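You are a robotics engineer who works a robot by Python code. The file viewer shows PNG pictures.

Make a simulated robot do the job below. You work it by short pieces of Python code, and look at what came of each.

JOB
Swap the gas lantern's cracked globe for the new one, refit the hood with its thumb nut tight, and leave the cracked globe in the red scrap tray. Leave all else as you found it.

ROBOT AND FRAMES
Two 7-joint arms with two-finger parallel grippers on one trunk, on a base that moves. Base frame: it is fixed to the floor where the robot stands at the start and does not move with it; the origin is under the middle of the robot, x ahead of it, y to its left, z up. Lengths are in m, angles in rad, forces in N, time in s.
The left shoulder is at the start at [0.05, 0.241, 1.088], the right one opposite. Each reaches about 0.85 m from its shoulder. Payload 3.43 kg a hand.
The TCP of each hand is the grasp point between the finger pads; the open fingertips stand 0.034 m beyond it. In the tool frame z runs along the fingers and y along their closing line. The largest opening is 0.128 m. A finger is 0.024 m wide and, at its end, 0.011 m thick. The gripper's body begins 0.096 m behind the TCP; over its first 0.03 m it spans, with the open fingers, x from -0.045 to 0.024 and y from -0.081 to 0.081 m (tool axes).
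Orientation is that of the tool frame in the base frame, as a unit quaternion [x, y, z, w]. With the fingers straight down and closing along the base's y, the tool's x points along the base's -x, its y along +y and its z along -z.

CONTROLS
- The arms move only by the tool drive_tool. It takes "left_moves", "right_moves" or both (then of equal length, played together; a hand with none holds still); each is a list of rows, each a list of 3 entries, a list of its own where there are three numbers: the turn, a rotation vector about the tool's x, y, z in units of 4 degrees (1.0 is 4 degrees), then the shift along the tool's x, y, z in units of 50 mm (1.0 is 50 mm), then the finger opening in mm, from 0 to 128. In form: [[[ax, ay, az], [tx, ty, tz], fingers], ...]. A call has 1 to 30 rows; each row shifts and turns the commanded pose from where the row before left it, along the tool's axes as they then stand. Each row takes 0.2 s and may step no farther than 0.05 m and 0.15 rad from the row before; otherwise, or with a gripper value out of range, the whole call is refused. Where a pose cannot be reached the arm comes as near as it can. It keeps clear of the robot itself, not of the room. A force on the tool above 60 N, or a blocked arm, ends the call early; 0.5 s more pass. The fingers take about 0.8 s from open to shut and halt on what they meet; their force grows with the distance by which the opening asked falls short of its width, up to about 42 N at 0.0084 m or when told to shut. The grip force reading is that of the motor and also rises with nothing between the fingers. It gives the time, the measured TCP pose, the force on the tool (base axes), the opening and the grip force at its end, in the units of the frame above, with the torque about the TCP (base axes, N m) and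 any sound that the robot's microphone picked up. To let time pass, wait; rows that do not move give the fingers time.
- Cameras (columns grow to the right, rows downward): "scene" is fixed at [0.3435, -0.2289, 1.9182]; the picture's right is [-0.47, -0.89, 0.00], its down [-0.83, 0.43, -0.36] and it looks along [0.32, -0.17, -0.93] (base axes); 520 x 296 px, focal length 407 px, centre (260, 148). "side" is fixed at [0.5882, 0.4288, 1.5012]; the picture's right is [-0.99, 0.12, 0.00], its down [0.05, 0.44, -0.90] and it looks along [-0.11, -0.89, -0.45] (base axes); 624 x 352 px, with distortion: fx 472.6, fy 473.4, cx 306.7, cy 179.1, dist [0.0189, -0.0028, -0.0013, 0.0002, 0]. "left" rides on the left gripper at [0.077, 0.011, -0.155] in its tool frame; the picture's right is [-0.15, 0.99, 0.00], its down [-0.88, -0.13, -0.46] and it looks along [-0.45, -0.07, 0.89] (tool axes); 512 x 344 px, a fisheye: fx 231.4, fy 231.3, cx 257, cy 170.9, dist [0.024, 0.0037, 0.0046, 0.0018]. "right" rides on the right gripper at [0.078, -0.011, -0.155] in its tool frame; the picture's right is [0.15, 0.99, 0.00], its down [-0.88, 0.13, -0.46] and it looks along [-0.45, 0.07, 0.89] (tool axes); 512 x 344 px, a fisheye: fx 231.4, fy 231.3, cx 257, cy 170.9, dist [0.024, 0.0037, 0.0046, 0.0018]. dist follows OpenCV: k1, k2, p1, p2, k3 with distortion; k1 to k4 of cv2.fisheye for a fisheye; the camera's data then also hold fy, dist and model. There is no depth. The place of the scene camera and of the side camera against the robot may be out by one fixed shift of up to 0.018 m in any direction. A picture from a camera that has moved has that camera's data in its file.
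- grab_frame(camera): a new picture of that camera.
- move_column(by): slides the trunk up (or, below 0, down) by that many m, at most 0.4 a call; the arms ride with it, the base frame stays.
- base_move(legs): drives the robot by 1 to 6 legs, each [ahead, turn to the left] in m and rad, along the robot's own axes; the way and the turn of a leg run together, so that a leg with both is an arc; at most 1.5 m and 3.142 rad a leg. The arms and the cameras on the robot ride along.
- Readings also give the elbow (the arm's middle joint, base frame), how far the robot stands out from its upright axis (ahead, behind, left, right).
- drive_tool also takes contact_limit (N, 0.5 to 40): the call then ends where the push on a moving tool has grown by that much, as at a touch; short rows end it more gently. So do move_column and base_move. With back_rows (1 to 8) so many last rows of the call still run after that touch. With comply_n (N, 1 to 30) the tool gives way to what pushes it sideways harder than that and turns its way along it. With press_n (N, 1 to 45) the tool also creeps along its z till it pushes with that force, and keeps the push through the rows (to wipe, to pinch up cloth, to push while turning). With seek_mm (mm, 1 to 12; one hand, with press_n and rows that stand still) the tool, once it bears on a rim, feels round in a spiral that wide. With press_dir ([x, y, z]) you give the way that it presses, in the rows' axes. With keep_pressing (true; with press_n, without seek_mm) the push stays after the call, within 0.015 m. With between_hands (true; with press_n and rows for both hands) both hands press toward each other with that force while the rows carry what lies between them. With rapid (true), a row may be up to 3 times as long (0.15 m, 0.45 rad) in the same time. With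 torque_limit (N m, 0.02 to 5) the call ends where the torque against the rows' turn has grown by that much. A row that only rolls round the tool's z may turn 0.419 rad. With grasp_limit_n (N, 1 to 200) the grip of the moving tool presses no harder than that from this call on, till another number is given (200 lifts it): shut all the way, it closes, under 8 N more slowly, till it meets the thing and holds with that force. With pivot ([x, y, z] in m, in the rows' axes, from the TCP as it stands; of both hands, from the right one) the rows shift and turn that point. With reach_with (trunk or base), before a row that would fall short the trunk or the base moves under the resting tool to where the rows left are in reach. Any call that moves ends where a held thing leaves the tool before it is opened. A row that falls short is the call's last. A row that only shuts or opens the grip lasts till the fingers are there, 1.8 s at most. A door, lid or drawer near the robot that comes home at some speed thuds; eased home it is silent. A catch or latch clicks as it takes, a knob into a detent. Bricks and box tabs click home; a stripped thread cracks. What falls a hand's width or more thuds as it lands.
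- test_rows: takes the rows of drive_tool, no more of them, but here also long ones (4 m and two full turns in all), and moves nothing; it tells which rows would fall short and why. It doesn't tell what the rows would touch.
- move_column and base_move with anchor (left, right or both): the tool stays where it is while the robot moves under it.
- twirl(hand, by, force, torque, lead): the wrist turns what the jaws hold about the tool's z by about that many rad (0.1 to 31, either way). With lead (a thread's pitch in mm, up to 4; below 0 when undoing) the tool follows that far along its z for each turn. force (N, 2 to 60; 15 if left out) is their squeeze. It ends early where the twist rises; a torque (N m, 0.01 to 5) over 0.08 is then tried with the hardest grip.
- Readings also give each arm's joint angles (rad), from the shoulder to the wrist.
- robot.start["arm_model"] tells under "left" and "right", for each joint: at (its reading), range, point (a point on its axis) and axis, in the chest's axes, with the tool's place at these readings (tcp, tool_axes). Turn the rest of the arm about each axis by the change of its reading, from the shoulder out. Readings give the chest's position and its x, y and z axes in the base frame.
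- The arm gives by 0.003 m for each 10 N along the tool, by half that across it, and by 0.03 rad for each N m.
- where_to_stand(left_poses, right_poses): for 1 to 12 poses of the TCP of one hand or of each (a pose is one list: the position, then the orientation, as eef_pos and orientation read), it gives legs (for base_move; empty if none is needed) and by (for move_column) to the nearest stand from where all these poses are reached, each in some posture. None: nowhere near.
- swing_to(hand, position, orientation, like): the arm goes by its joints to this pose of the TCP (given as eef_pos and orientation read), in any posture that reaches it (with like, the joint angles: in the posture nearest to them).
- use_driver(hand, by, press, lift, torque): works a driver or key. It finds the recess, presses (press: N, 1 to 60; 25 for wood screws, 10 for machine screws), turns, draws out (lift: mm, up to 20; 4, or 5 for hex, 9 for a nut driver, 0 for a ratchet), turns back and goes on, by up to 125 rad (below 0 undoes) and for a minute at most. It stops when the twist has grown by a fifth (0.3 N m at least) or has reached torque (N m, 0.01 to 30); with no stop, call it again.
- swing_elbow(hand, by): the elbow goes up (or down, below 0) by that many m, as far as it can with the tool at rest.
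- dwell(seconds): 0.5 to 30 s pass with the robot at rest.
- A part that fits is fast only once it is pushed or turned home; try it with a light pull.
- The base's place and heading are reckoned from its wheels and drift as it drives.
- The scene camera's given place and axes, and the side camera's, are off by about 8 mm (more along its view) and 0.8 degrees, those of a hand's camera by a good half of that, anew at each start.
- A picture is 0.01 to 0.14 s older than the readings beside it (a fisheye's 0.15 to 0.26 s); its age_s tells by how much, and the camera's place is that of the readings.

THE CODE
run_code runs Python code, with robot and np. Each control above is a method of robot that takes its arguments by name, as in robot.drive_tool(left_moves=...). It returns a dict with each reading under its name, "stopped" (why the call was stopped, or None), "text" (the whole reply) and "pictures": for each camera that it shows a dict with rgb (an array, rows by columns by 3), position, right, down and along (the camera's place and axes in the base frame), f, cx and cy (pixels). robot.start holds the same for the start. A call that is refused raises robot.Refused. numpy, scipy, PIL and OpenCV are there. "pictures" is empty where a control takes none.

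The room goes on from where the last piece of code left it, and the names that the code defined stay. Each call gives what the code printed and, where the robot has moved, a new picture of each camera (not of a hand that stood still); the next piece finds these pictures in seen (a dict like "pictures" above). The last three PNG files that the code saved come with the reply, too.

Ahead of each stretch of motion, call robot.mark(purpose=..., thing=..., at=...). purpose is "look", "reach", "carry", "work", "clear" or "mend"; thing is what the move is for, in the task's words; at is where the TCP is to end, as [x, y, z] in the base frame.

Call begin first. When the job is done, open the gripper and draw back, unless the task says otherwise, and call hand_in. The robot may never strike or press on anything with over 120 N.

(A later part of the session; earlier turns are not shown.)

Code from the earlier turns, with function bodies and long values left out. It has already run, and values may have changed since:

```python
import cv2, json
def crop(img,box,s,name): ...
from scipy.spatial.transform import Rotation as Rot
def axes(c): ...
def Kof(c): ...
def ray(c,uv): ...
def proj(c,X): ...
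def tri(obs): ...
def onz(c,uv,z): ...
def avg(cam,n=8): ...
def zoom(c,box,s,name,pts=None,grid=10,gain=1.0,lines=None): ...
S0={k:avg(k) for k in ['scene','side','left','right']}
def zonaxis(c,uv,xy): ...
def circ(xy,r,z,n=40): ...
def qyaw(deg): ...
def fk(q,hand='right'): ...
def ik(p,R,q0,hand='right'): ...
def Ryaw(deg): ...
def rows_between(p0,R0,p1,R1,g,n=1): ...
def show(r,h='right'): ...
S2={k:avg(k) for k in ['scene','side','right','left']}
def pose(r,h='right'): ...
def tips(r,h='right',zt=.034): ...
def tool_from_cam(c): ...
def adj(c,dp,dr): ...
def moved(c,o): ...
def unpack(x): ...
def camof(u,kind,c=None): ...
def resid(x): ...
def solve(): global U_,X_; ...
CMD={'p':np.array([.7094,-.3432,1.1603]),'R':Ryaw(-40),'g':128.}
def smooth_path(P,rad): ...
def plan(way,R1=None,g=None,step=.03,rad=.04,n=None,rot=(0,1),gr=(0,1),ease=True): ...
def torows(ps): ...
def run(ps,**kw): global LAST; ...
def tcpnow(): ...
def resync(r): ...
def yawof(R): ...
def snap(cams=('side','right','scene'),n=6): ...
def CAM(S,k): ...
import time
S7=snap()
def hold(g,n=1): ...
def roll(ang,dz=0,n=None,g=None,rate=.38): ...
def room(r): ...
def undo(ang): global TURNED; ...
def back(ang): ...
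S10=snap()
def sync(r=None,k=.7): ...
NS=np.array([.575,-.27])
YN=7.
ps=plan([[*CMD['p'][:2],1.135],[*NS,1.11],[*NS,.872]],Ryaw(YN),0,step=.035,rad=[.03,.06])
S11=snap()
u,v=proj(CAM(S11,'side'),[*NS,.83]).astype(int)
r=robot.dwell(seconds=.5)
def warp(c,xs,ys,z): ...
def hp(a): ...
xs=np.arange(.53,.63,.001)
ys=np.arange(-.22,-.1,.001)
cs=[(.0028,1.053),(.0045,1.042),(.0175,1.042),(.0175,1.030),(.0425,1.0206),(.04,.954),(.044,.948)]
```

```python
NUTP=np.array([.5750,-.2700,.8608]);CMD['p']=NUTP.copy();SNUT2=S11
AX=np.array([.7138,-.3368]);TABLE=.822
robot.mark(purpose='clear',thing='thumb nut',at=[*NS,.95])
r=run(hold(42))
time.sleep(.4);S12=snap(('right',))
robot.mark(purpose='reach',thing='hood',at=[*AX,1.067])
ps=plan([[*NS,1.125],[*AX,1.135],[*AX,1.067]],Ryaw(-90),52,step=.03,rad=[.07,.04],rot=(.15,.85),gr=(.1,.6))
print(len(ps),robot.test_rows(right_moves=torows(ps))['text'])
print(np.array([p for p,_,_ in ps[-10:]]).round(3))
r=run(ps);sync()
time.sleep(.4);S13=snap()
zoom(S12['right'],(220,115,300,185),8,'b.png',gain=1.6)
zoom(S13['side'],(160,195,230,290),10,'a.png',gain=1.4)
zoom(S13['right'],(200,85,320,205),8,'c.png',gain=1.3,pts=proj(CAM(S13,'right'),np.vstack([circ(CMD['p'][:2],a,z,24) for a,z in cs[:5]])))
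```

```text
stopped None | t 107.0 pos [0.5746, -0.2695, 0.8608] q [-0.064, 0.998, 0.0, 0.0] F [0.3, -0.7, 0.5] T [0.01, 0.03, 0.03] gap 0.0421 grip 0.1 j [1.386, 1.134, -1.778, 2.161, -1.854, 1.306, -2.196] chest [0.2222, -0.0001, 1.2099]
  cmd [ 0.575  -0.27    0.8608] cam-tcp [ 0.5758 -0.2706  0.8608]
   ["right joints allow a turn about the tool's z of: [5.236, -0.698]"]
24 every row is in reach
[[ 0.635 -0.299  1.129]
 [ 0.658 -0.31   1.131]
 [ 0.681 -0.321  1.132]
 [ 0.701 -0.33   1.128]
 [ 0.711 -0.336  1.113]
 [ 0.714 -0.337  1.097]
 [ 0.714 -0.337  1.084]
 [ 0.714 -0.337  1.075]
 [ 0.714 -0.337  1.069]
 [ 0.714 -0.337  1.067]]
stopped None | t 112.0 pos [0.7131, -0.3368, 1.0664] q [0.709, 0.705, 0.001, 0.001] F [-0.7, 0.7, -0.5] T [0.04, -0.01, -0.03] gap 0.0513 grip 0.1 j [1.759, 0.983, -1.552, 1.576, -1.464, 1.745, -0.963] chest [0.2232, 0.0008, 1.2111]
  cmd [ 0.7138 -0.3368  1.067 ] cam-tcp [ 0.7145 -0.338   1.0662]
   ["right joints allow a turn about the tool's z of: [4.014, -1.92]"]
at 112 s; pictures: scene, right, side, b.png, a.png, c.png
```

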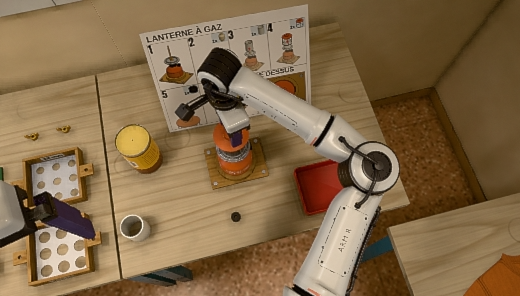

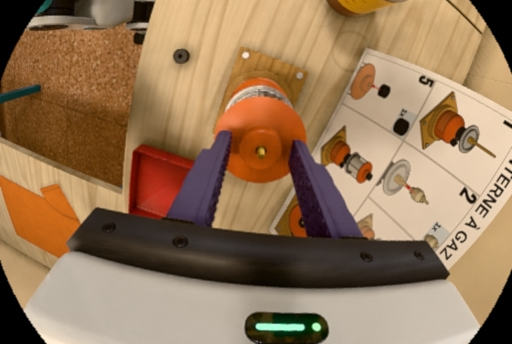

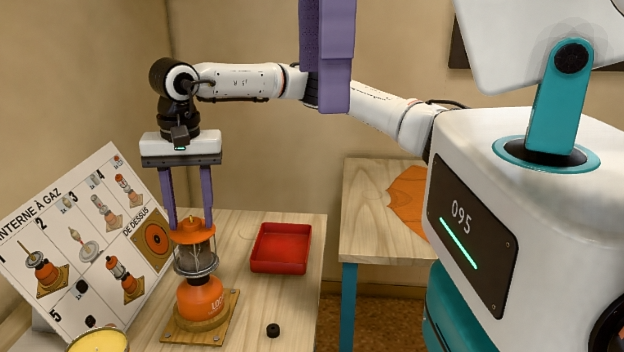

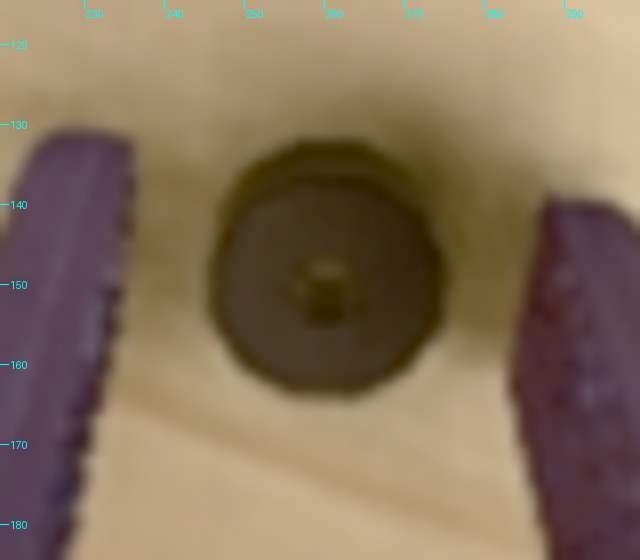

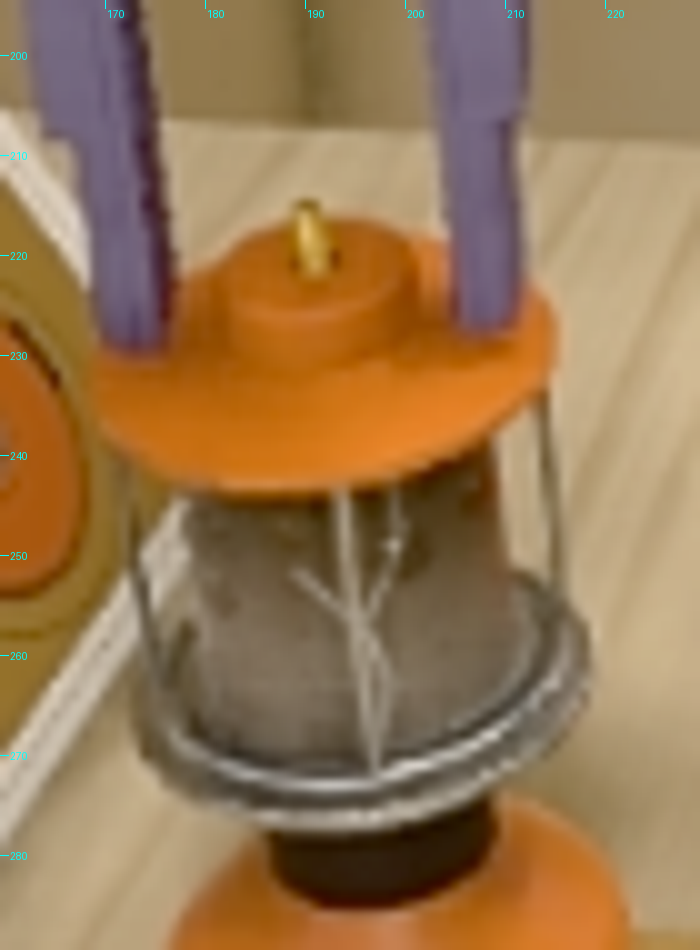

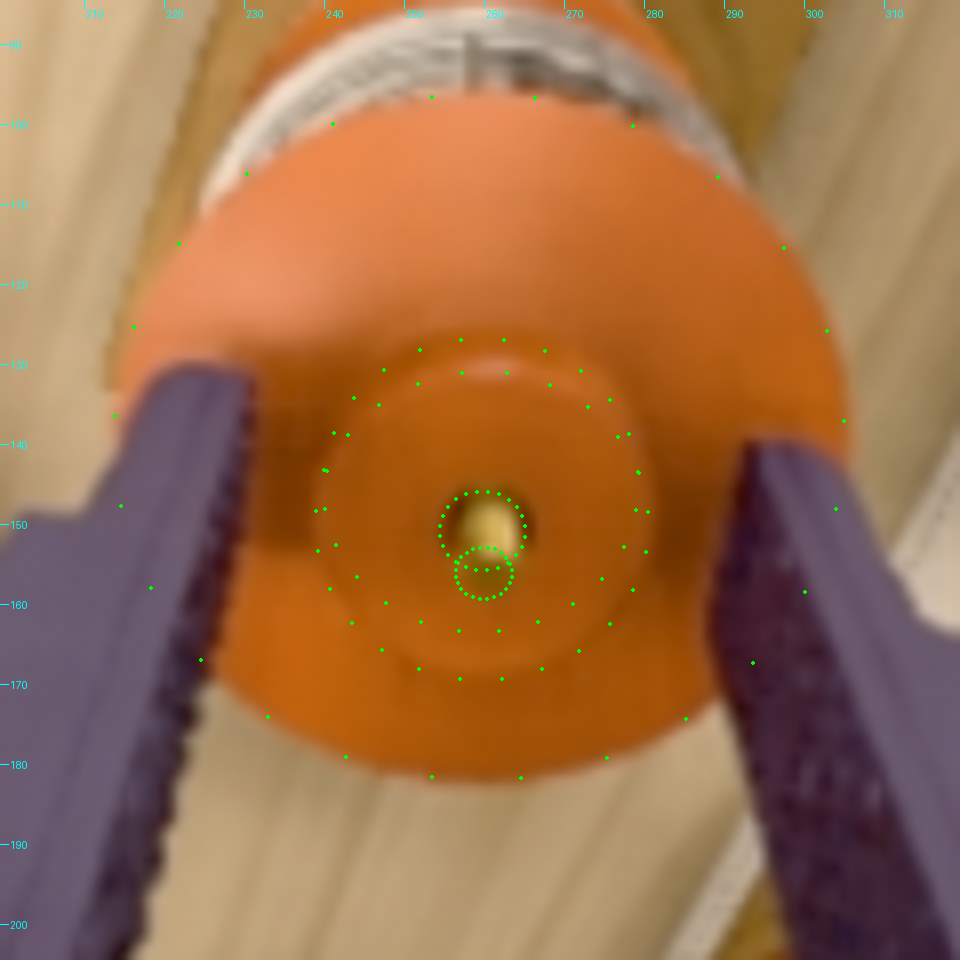

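```python
r=run(hold(0,3),grasp_limit_n=28);sync();print(r.get('right_mean force'))
time.sleep(.4);SH0=snap();HOOD0=CMD['p'].copy()
robot.mark(purpose='carry',thing='hood',at=[.60,-.15,.94])
ps=plan([[*CMD['p'][:2],1.19]],Ryaw(-90),0,step=.014)
tr=robot.test_rows(right_moves=torows(ps))['text'];print(len(ps),tr)
if 'every row' in tr:
    r=run(ps);sync()
time.sleep(.4);S14=snap()
zoom(SH0['right'],(200,85,320,205),8,'b.png',gain=1.3)
zoom(S14['side'],(150,140,235,290),7,'a.png',gain=1.4)
zoom(S14['right'],(200,65,320,205),8,'c.png',gain=1.3)
```

```text
stopped None | t 113.6 pos [0.7131, -0.3368, 1.0664] q [0.709, 0.705, 0.001, 0.001] F [-0.2, 0.3, 0.8] T [0.0, 0.0, -0.03] gap 0.0351 grip 24.3 j [1.759, 0.984, -1.552, 1.576, -1.464, 1.745, -0.963] chest [0.2232, 0.0009, 1.2111]
  cmd [ 0.7138 -0.3372  1.0665] cam-tcp [ 0.7143 -0.338   1.0661]
   ["right joints allow a turn about the tool's z of: [4.014, -1.92]"]
[0.0, -0.07, -0.09]
12 every row is in reach
stopped None | t 116.5 pos [0.7147, -0.3362, 1.1909] q [0.706, 0.709, 0.002, -0.001] F [0.5, 0.0, -0.3] T [-0.01, 0.02, 0.03] gap 0.0351 grip 23.9 j [2.15, 0.855, -1.768, 1.365, -1.246, 1.883, -1.051] chest [0.2241, -0.0005, 1.2101]
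  cmd [ 0.7137 -0.3373  1.19  ] cam-tcp [ 0.714  -0.3371  1.1905]
   ["right joints allow a turn about the tool's z of: [4.189, -1.92]"]
at 116 s; pictures: scene, right, side, b.png, a.png, c.png
```

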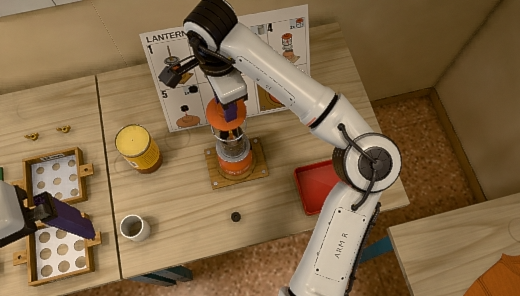

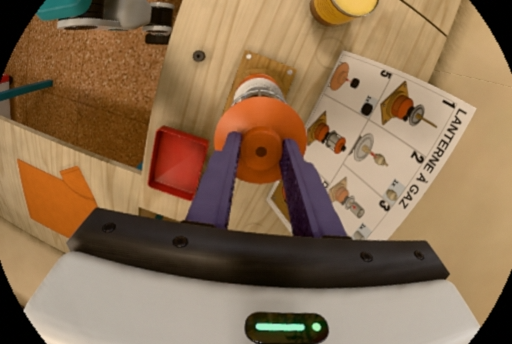

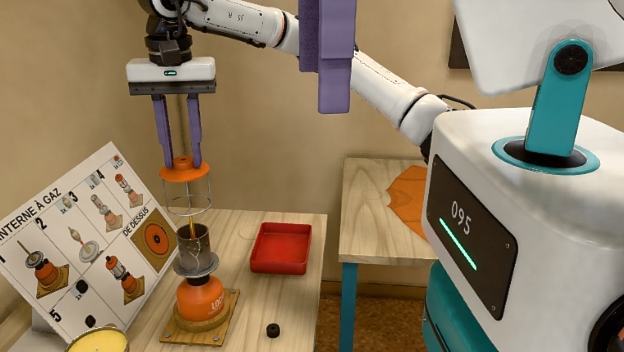

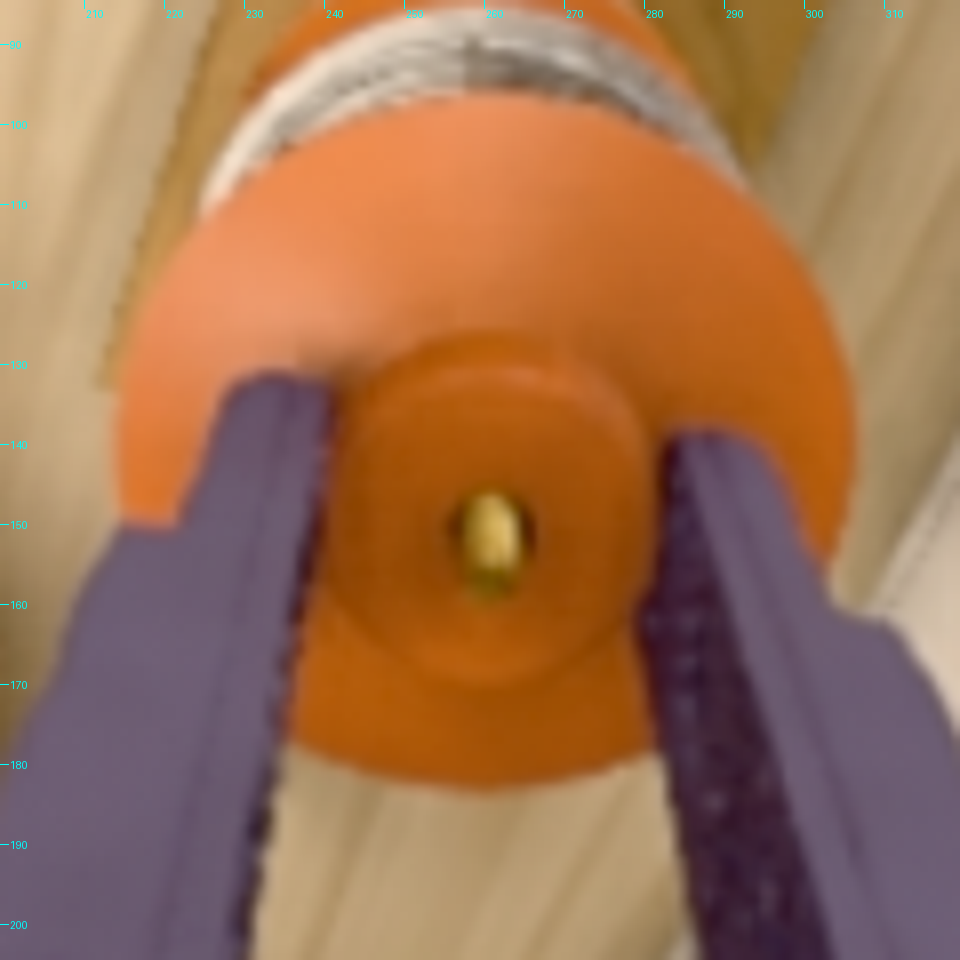

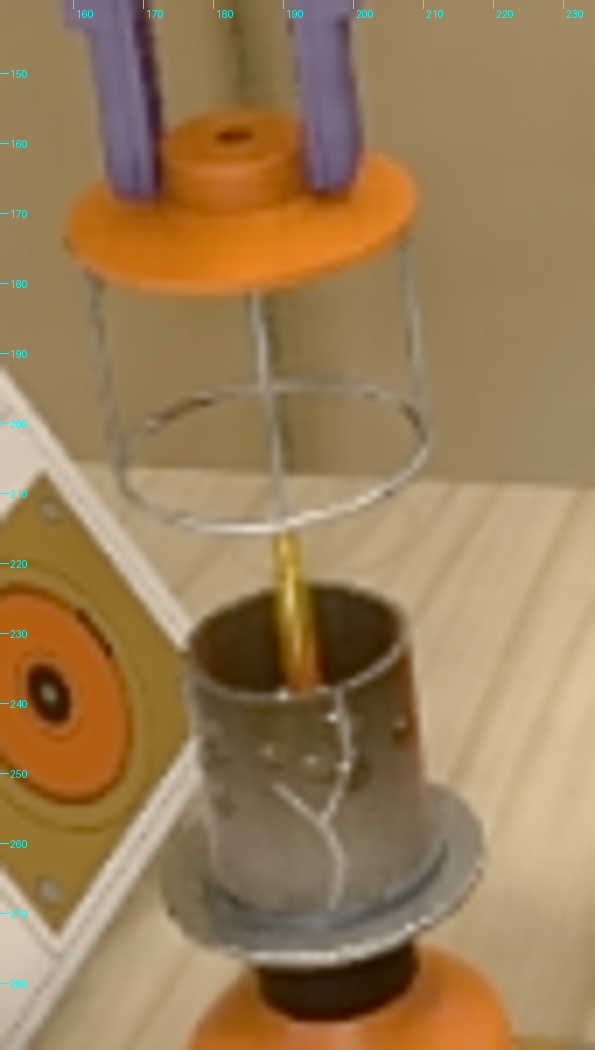

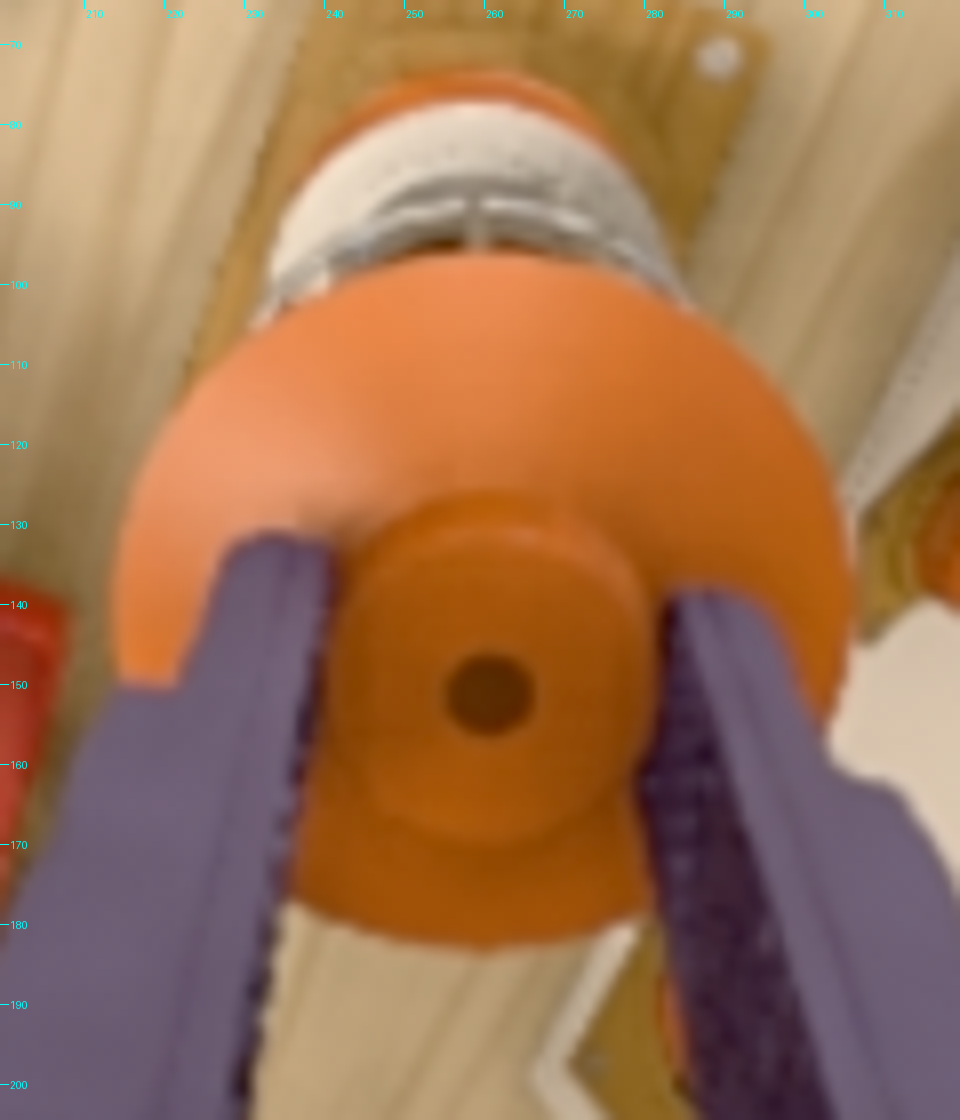

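```python
HS=np.array([.605,-.16])
print('ring z',zonaxis(CAM(S14,'side'),(188.5,204.7),AX),'globe top',zonaxis(CAM(S14,'side'),(192,231),AX))
ps=plan([[.655,-.243,1.188],[*HS,1.06],[*HS,.948]],Ryaw(-90),0,step=.03,rad=[.04,.05])
tr=robot.test_rows(right_moves=torows(ps))['text'];print(len(ps),tr)
assert 'every row' in tr
r=run(ps);sync()
r=run(plan([[*HS,.928]],Ryaw(-90),0,n=7,ease=False),contact_limit=2.)
time.sleep(.4);S15=snap()
u,v=proj(CAM(S15,'side'),[*HS,.89]).astype(int);print(u,v)
zoom(S15['side'],(u-40,v-50,u+40,352),10,'a.png',gain=1.4)
cs2=[(.0028,1.053),(.029,1.020),(.026,1.020),(.029,.952),(.032,.952),(.044,.948)]
zoom(S15['side'],(160,205,230,285),12,'b.png',gain=1.4,pts=proj(CAM(S15,'side'),np.vstack([circ(AX,a,z,24) for a,z in cs2])))
zoom(S15['right'],(200,65,320,205),8,'c.png',gain=1.3)
```

```text
ring z 1.0758382070927166 globe top 1.0197381359634168
17 every row is in reach
stopped None | t 120.3 pos [0.604, -0.1627, 0.9459] q [0.706, 0.708, 0.0, -0.001] F [0.4, -0.2, 0.3] T [0.0, -0.02, -0.03] gap 0.0351 grip 24.0 j [1.822, 0.735, -1.951, 2.089, -1.508, 1.297, -0.264] chest [0.224, -0.0012, 1.2106]
  cmd [ 0.605 -0.16   0.948] cam-tcp [ 0.6055 -0.1636  0.9477]
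   ["right joints allow a turn about the tool's z of: [3.316, -2.618]"]
stopped stopped in row 7 (right hand): the force on the tool changed by as much as was asked; the commanded pose now lies on the row's line, as far along as the tool got | t 122.2 pos [0.6053, -0.1602, 0.9314] q [0.706, 0.708, 0.0, 0.0] F [-0.5, -1.2, 0.3] T [0.04, -0.05, 0.0] gap 0.0351 grip 24.3 j [1.791, 0.723, -1.965, 2.082, -1.546, 1.276, -0.25] chest [0.2239, -0.0012, 1.2105]
  cmd [ 0.6053 -0.16    0.9321] cam-tcp [ 0.6053 -0.1599  0.9328]
   ["right joints allow a turn about the tool's z of: [3.142, -2.618]", "stopped in row 7 (right hand): the force on the tool changed by as much as was asked; the commanded pose now lies on the row's line, as far along as the tool got"]
256 349
at 122 s; pictures: scene, right, side, a.png, b.png, c.png
```

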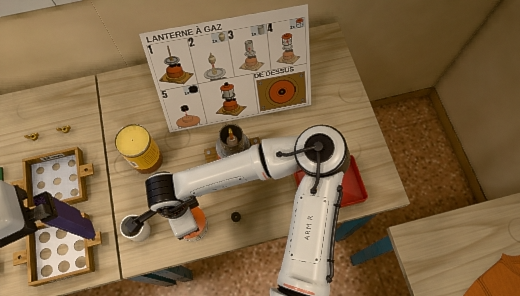

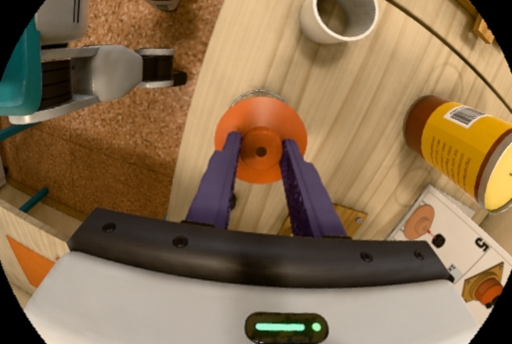

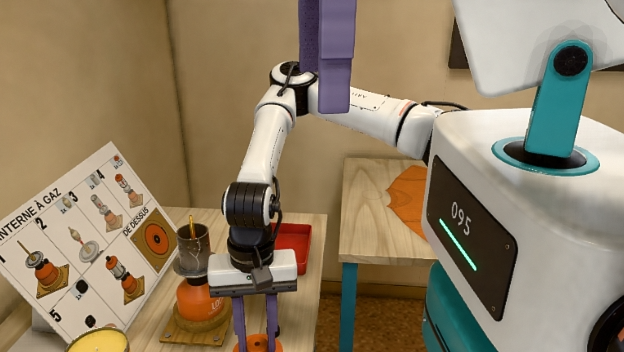

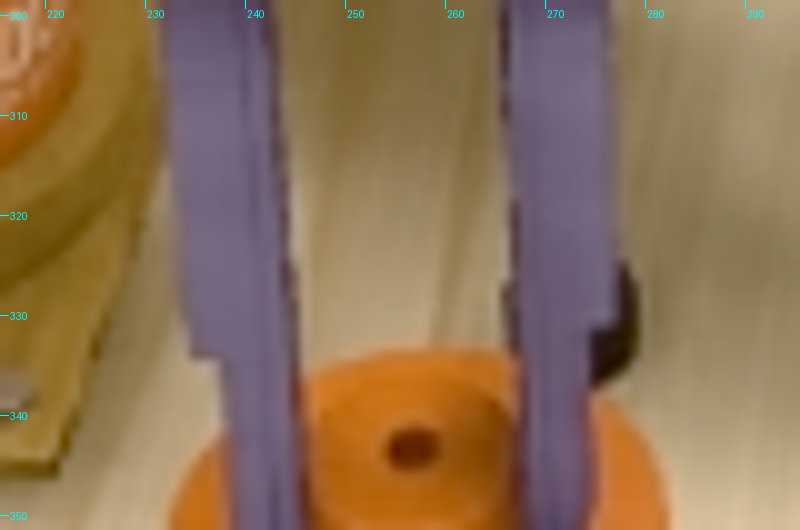

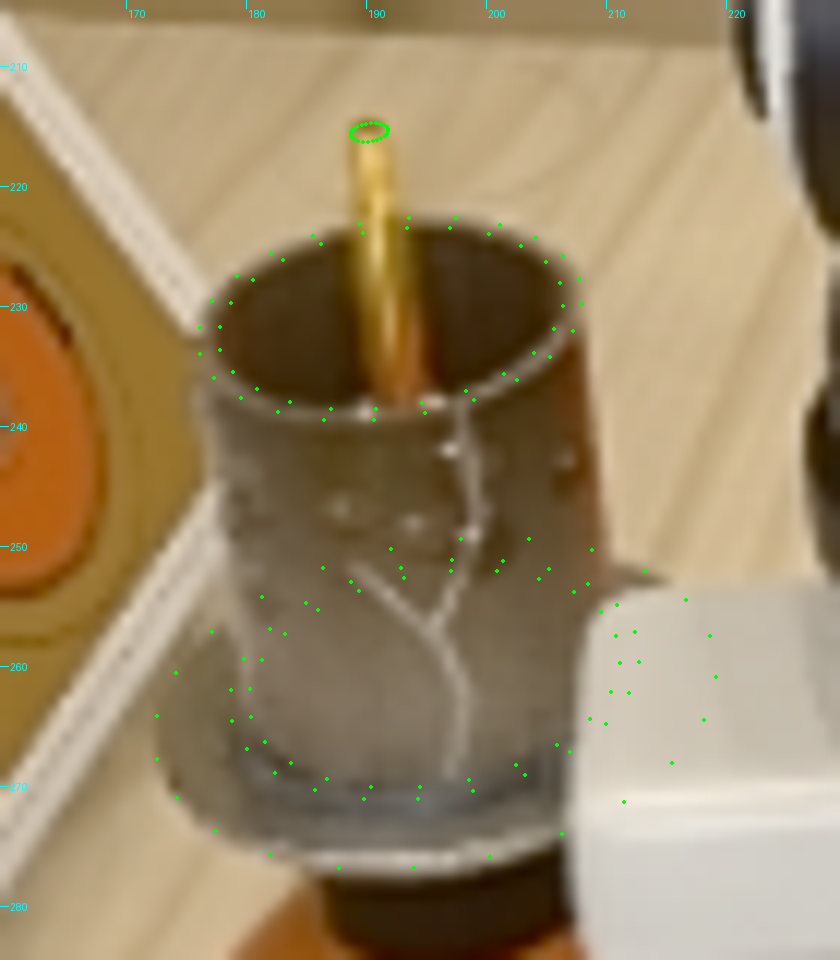

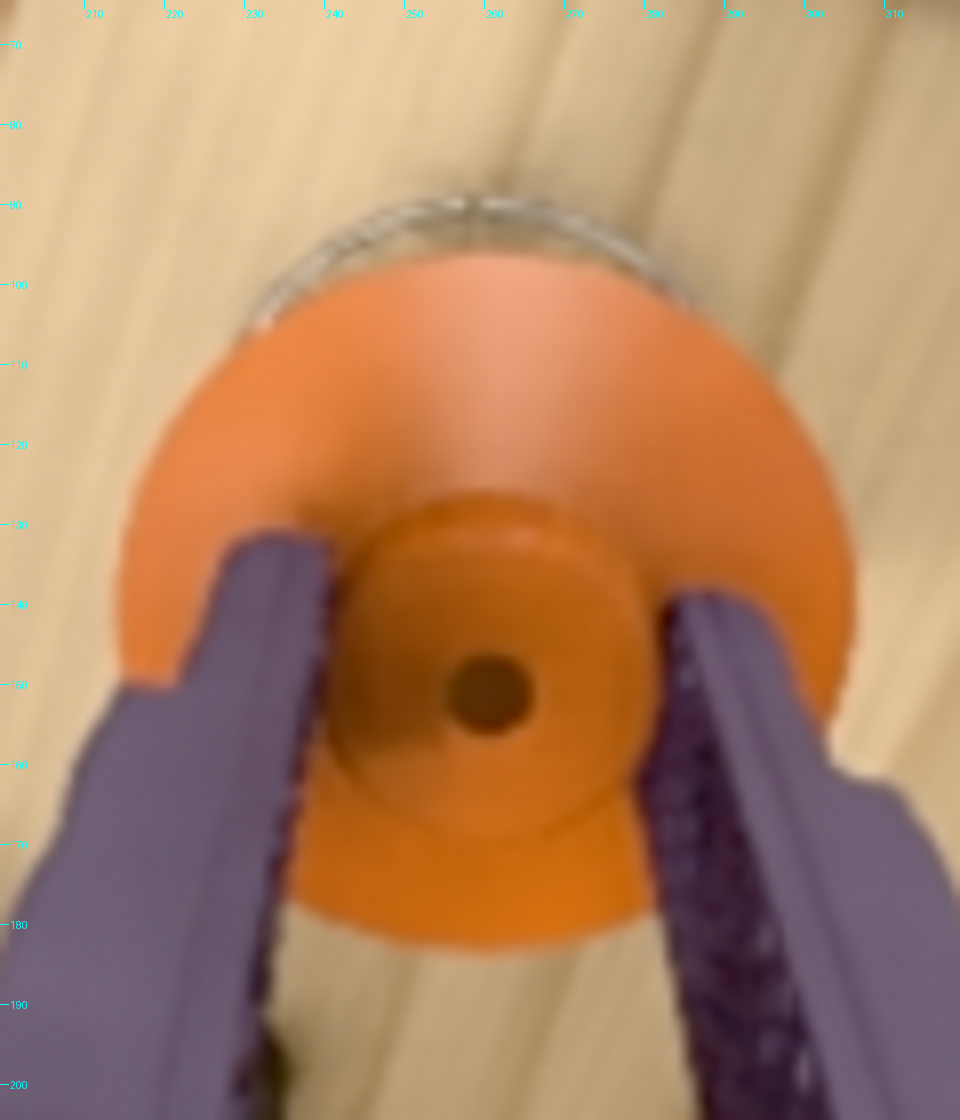

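```python
HOODP=np.array([.6053,-.1600,.9321]);CMD['p']=HOODP.copy();SHOOD=S15
robot.mark(purpose='clear',thing='hood',at=[*HS,1.0])
r=run(hold(52))
time.sleep(.4);S16=snap(('right',))
robot.mark(purpose='reach',thing='cracked globe',at=[*AX,1.014])
ps=plan([[*HS,1.08],[*AX,1.135],[*AX,1.014]],Ryaw(-90),82,step=.03,rad=[.08,.045],gr=(.1,.6))
tr=robot.test_rows(right_moves=torows(ps))['text'];print(len(ps),tr)
print(np.array([p for p,_,_ in ps[-13:]]).round(3))
assert 'every row' in tr
r=run(ps);sync()
time.sleep(.4);S17=snap()
zoom(S16['right'],(200,65,320,205),6,'b.png',gain=1.3)
zoom(S17['side'],(160,195,230,290),10,'a.png',gain=1.4)
zoom(S17['right'],(195,85,325,225),7,'c.png',gain=1.5,pts=proj(CAM(S17,'right'),np.vstack([circ(CMD['p'][:2],a,z,24) for a,z in cs2])))
```

```text
stopped None | t 123.0 pos [0.6053, -0.1603, 0.9314] q [0.709, 0.705, 0.001, 0.0] F [0.4, 0.6, 0.4] T [0.0, 0.03, 0.04] gap 0.0519 grip 0.1 j [1.789, 0.724, -1.965, 2.082, -1.546, 1.276, -0.241] chest [0.2239, -0.0012, 1.2106]
  cmd [ 0.6053 -0.16    0.9321] cam-tcp [ 0.6054 -0.1606  0.9333]
   ["right joints allow a turn about the tool's z of: [3.142, -2.618]"]
20 every row is in reach
[[ 0.627 -0.196  1.085]
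 [ 0.641 -0.219  1.098]
 [ 0.656 -0.243  1.106]
 [ 0.671 -0.268  1.114]
 [ 0.687 -0.293  1.121]
 [ 0.702 -0.318  1.125]
 [ 0.713 -0.335  1.107]
 [ 0.714 -0.337  1.079]
 [ 0.714 -0.337  1.056]
 [ 0.714 -0.337  1.039]
 [ 0.714 -0.337  1.026]
 [ 0.714 -0.337  1.017]
 [ 0.714 -0.337  1.014]]
stopped None | t 127.5 pos [0.7122, -0.3371, 1.0147] q [0.708, 0.706, 0.0, 0.0] F [-0.2, -0.3, -0.1] T [-0.01, -0.01, -0.01] gap 0.082 grip 0.1 j [1.88, 0.99, -1.866, 1.616, -1.403, 1.529, -0.969] chest [0.224, -0.0013, 1.2102]
  cmd [ 0.7138 -0.3368  1.014 ] cam-tcp [ 0.7125 -0.3373  1.0151]
   ["right joints allow a turn about the tool's z of: [4.014, -1.92]"]
at 127 s; pictures: scene, right, side, b.png, a.png, c.png
```

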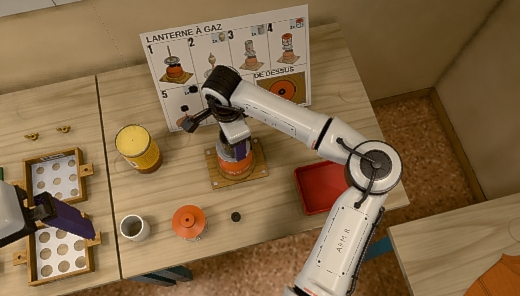

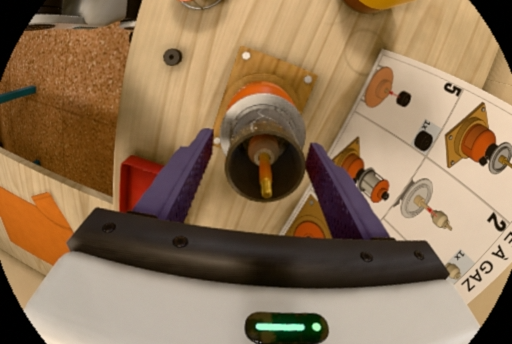

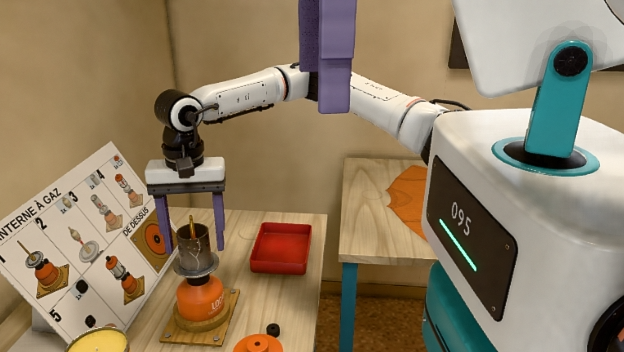

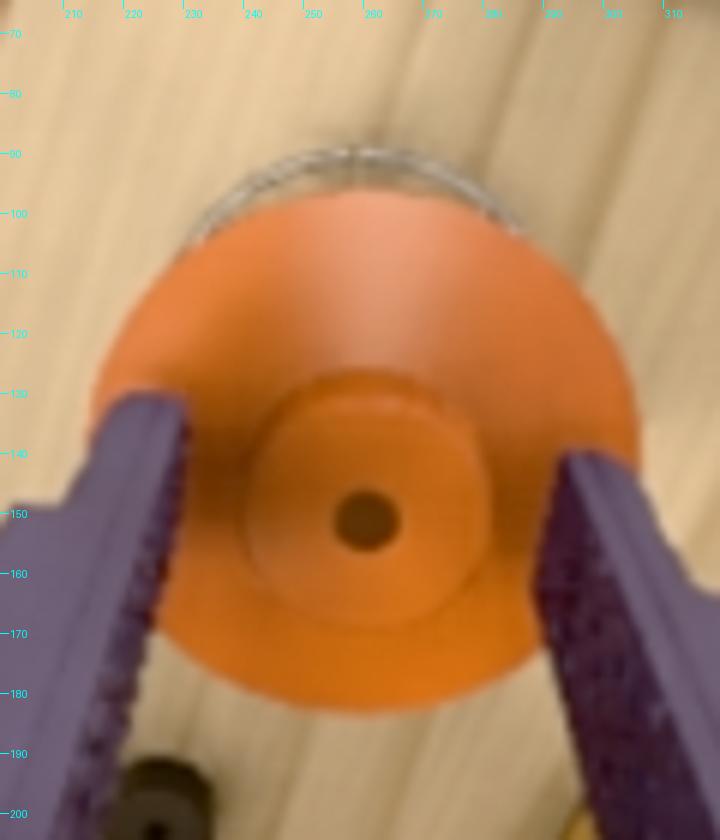

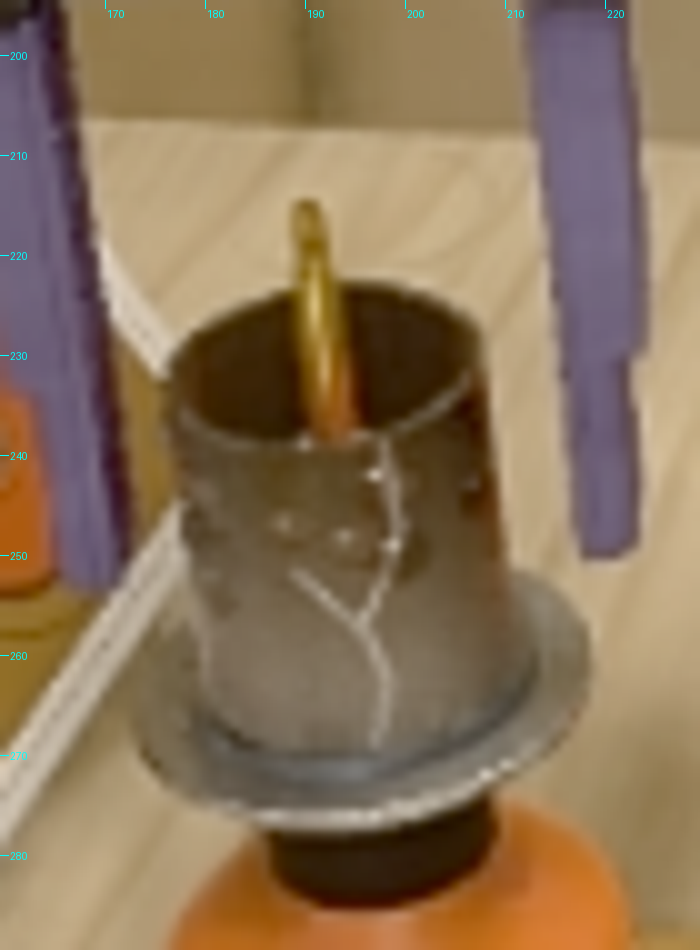

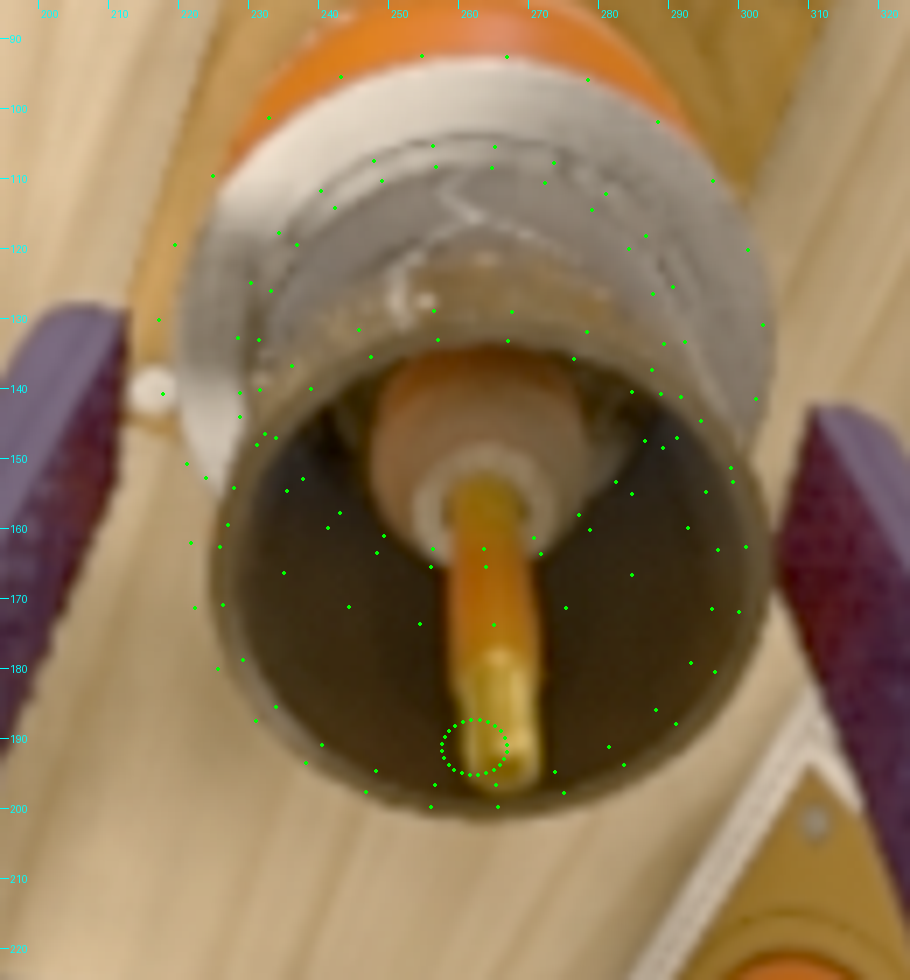

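```python
ps=plan([CMD['p']+[.0020,-.0004,0]],Ryaw(-90),68,n=2);ps+=[(ps[-1][0],ps[-1][1],0.)]*3
r=run(ps,grasp_limit_n=7);sync(k=.5)
time.sleep(.4);SG0=snap();GLOBE0=CMD['p'].copy();print(GLOBE0,r.get('right_mean force'))
if .05<r['right_finger_gap']<.064 and r['right_grasp_force']>3:
    robot.mark(purpose='carry',thing='cracked globe',at=[.535,-.533,.885])
    ps=plan([[*CMD['p'][:2],1.14]],Ryaw(-90),0,step=.014)
    r=run(ps);sync()
time.sleep(.4);S18=snap()
zoom(SG0['right'],(195,85,325,225),7,'c.png',gain=1.5,pts=proj(CAM(SG0,'right'),np.vstack([circ(tool_from_cam(SG0['right'])[0][:2],a,z,24) for a,z in cs2[:2]])))
zoom(S18['side'],(150,150,235,290),7,'a.png',gain=1.4)
zoom(S18['right'],(195,65,325,225),6,'b.png',gain=1.5)
```

```text
stopped None | t 130.4 pos [0.7134, -0.3357, 1.0145] q [0.708, 0.706, 0.0, -0.001] F [-0.2, -0.4, 1.1] T [0.03, -0.01, 0.01] gap 0.0571 grip 8.6 j [1.876, 0.984, -1.864, 1.607, -1.403, 1.529, -0.97] chest [0.2239, -0.0012, 1.2102]
  cmd [ 0.7148 -0.3375  1.0146] cam-tcp [ 0.7145 -0.338   1.0138]
   ["right joints allow a turn about the tool's z of: [4.014, -1.92]"]
[ 0.71437093 -0.33718241  1.01439668] [0.05, 0.17, 0.14]
stopped None | t 133.3 pos [0.7125, -0.3375, 1.1413] q [0.708, 0.706, 0.0, -0.001] F [-0.3, 0.6, 0.2] T [0.0, -0.03, 0.03] gap 0.0576 grip 8.2 j [2.072, 0.913, -1.777, 1.466, -1.286, 1.796, -1.012] chest [0.224, -0.0013, 1.2107]
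  cmd [ 0.7144 -0.3372  1.14  ] cam-tcp [ 0.7131 -0.3372  1.1413]
   ["right joints allow a turn about the tool's z of: [4.014, -1.92]"]
at 133 s; pictures: scene, right, side, c.png, a.png, b.png
```

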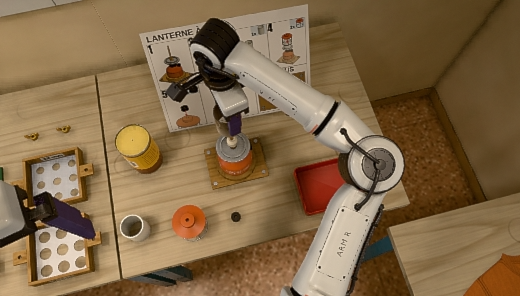

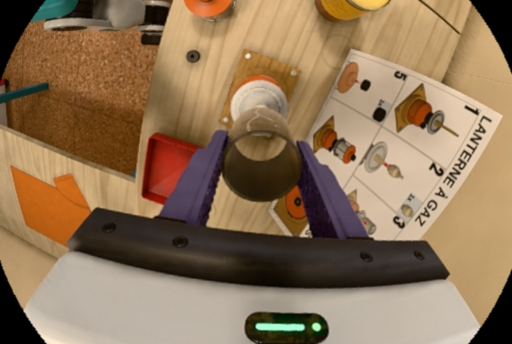

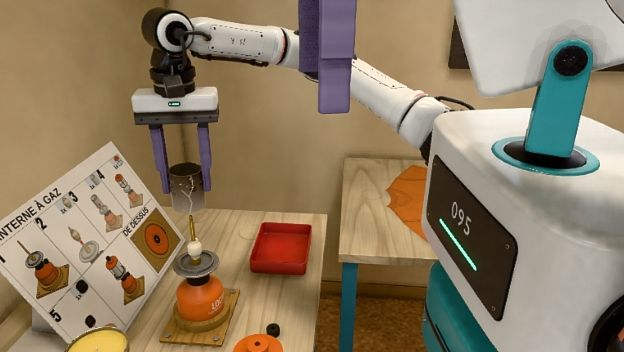

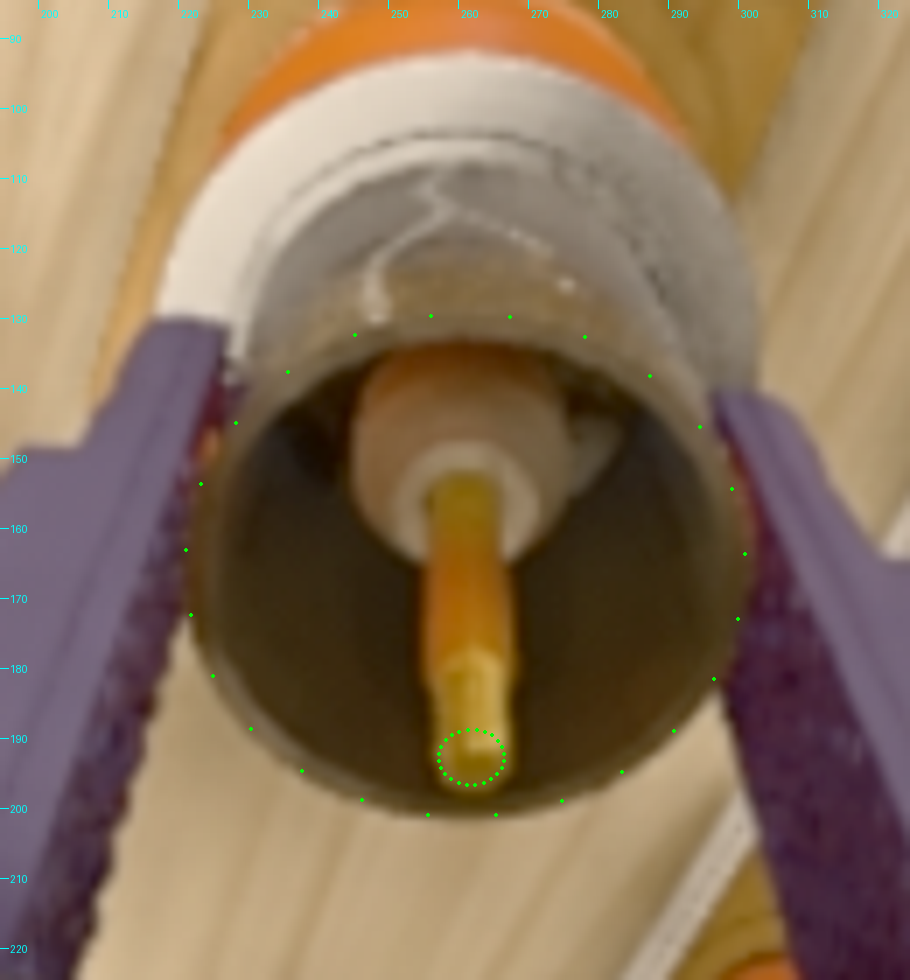

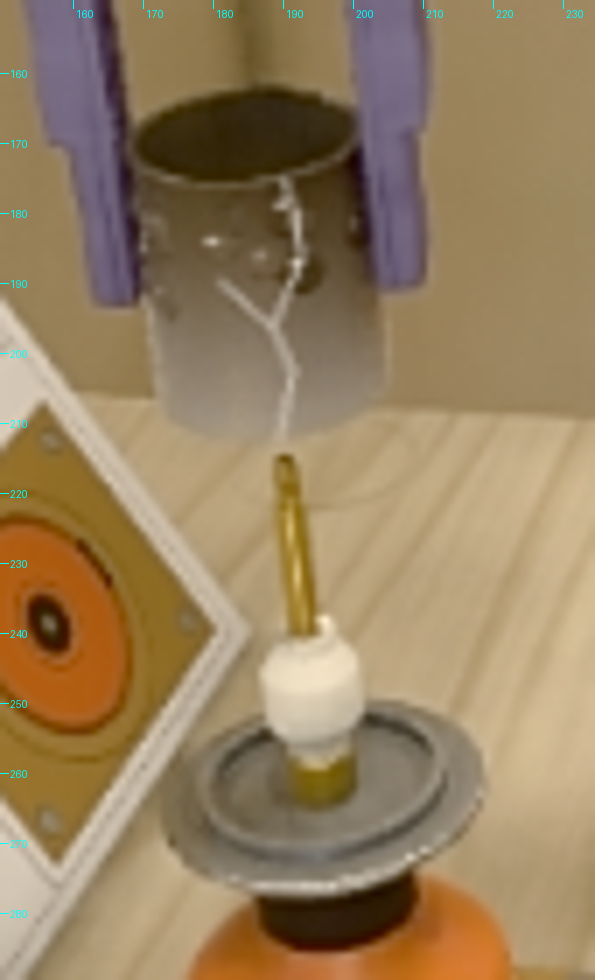

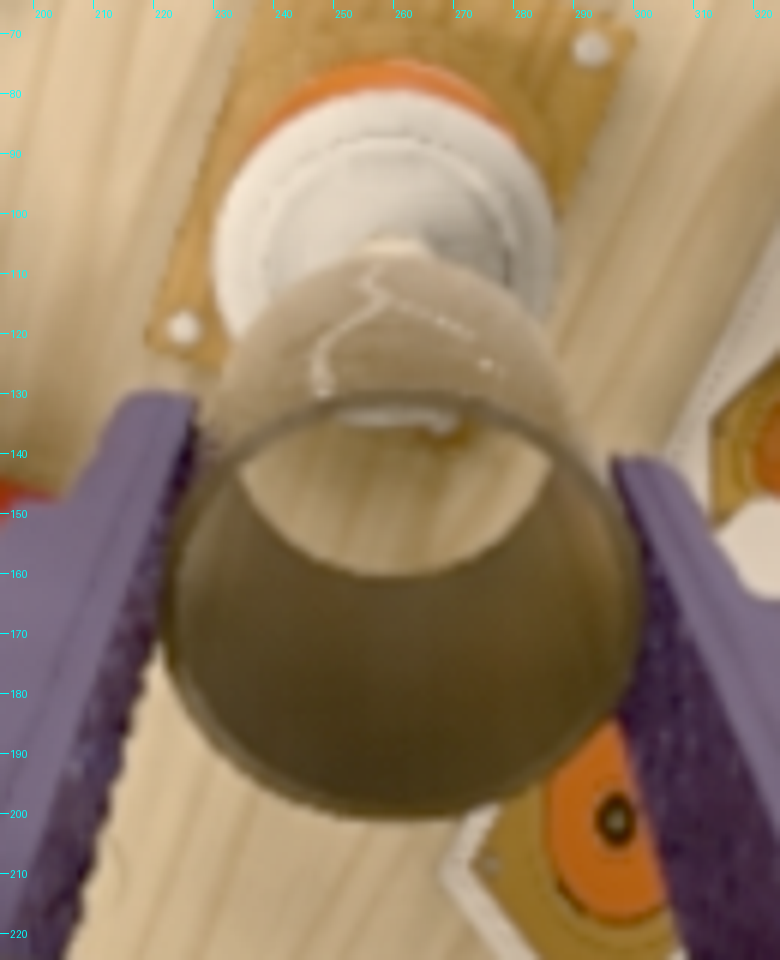

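```python
cS,cD=CAM(S0,'scene'),CAM(S0,'side')
cor=np.array([onz(cD,uv,.85) for uv in [(249,260),(262,221.5),(311.5,224),(305.5,263)]]);print(cor.round(3),cor.mean(0))
cor2=np.array([onz(CAM(S2,'right'),uv,.85) for uv in [(164,36),(187,90),(120,122),(99,72)]]);print(cor2.round(3),cor2.mean(0))
print('globe bottom z',zonaxis(CAM(S18,'side'),(188.7,204.5),AX))
TS=(cor.mean(0)[:2]+cor2.mean(0)[:2])/2+[.004,.008];print(TS)
ps=plan([[.64,-.42,1.135],[*TS,1.02],[*TS,.902]],Ryaw(-100),0,step=.03,rad=[.04,.06])
tr=robot.test_rows(right_moves=torows(ps))['text'];print(len(ps),tr)
assert 'every row' in tr and np.linalg.norm(TS-[.535,-.53])<.02
r=run(ps);sync()
r=run(plan([[*TS,.875]],Ryaw(-100),0,n=11,ease=False),contact_limit=2.)
time.sleep(.4);S19=snap()
zoom(S19['side'],(235,190,330,290),9,'a.png',gain=1.4)
```

```text
[[ 0.616 -0.469  0.85 ]
 [ 0.58  -0.633  0.85 ]
 [ 0.453 -0.606  0.85 ]
 [ 0.488 -0.442  0.85 ]] [ 0.53406593 -0.53740181  0.85      ]
[[ 0.496 -0.432  0.85 ]
 [ 0.617 -0.457  0.85 ]
 [ 0.576 -0.635  0.85 ]
 [ 0.453 -0.603  0.85 ]] [ 0.53536742 -0.53191742  0.85      ]
globe bottom z 1.0761932227285738
[ 0.53871668 -0.52665961]
19 every row is in reach
stopped None | t 137.5 pos [0.5377, -0.5278, 0.9032] q [0.767, 0.641, -0.002, 0.0] F [0.0, 0.9, -0.5] T [0.02, -0.02, 0.0] gap 0.0576 grip 8.4 j [1.878, 1.742, -2.051, 1.871, -1.681, 1.422, -1.243] chest [0.2246, -0.0018, 1.2067]
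  cmd [ 0.5387 -0.5267  0.902 ] cam-tcp [ 0.5379 -0.5277  0.9045]
   ["right joints allow a turn about the tool's z of: [4.189, -1.745]"]
stopped stopped in row 8 (right hand): the force on the tool changed by as much as was asked; the commanded pose now lies on the row's line, as far along as the tool got | t 139.6 pos [0.5387, -0.5259, 0.8894] q [0.767, 0.641, -0.002, 0.0] F [-0.2, 0.2, 0.4] T [0.01, 0.02, 0.03] gap 0.0576 grip 8.7 j [1.847, 1.726, -2.077, 1.857, -1.684, 1.363, -1.239] chest [0.2246, -0.0017, 1.2067]
  cmd [ 0.538  -0.5265  0.8892] cam-tcp [ 0.5374 -0.527   0.889 ]
   ["right joints allow a turn about the tool's z of: [4.189, -1.745]", "stopped in row 8 (right hand): the force on the tool changed by as much as was asked; the commanded pose now lies on the row's line, as far along as the tool got"]
at 140 s; pictures: scene, right, side, a.png
```

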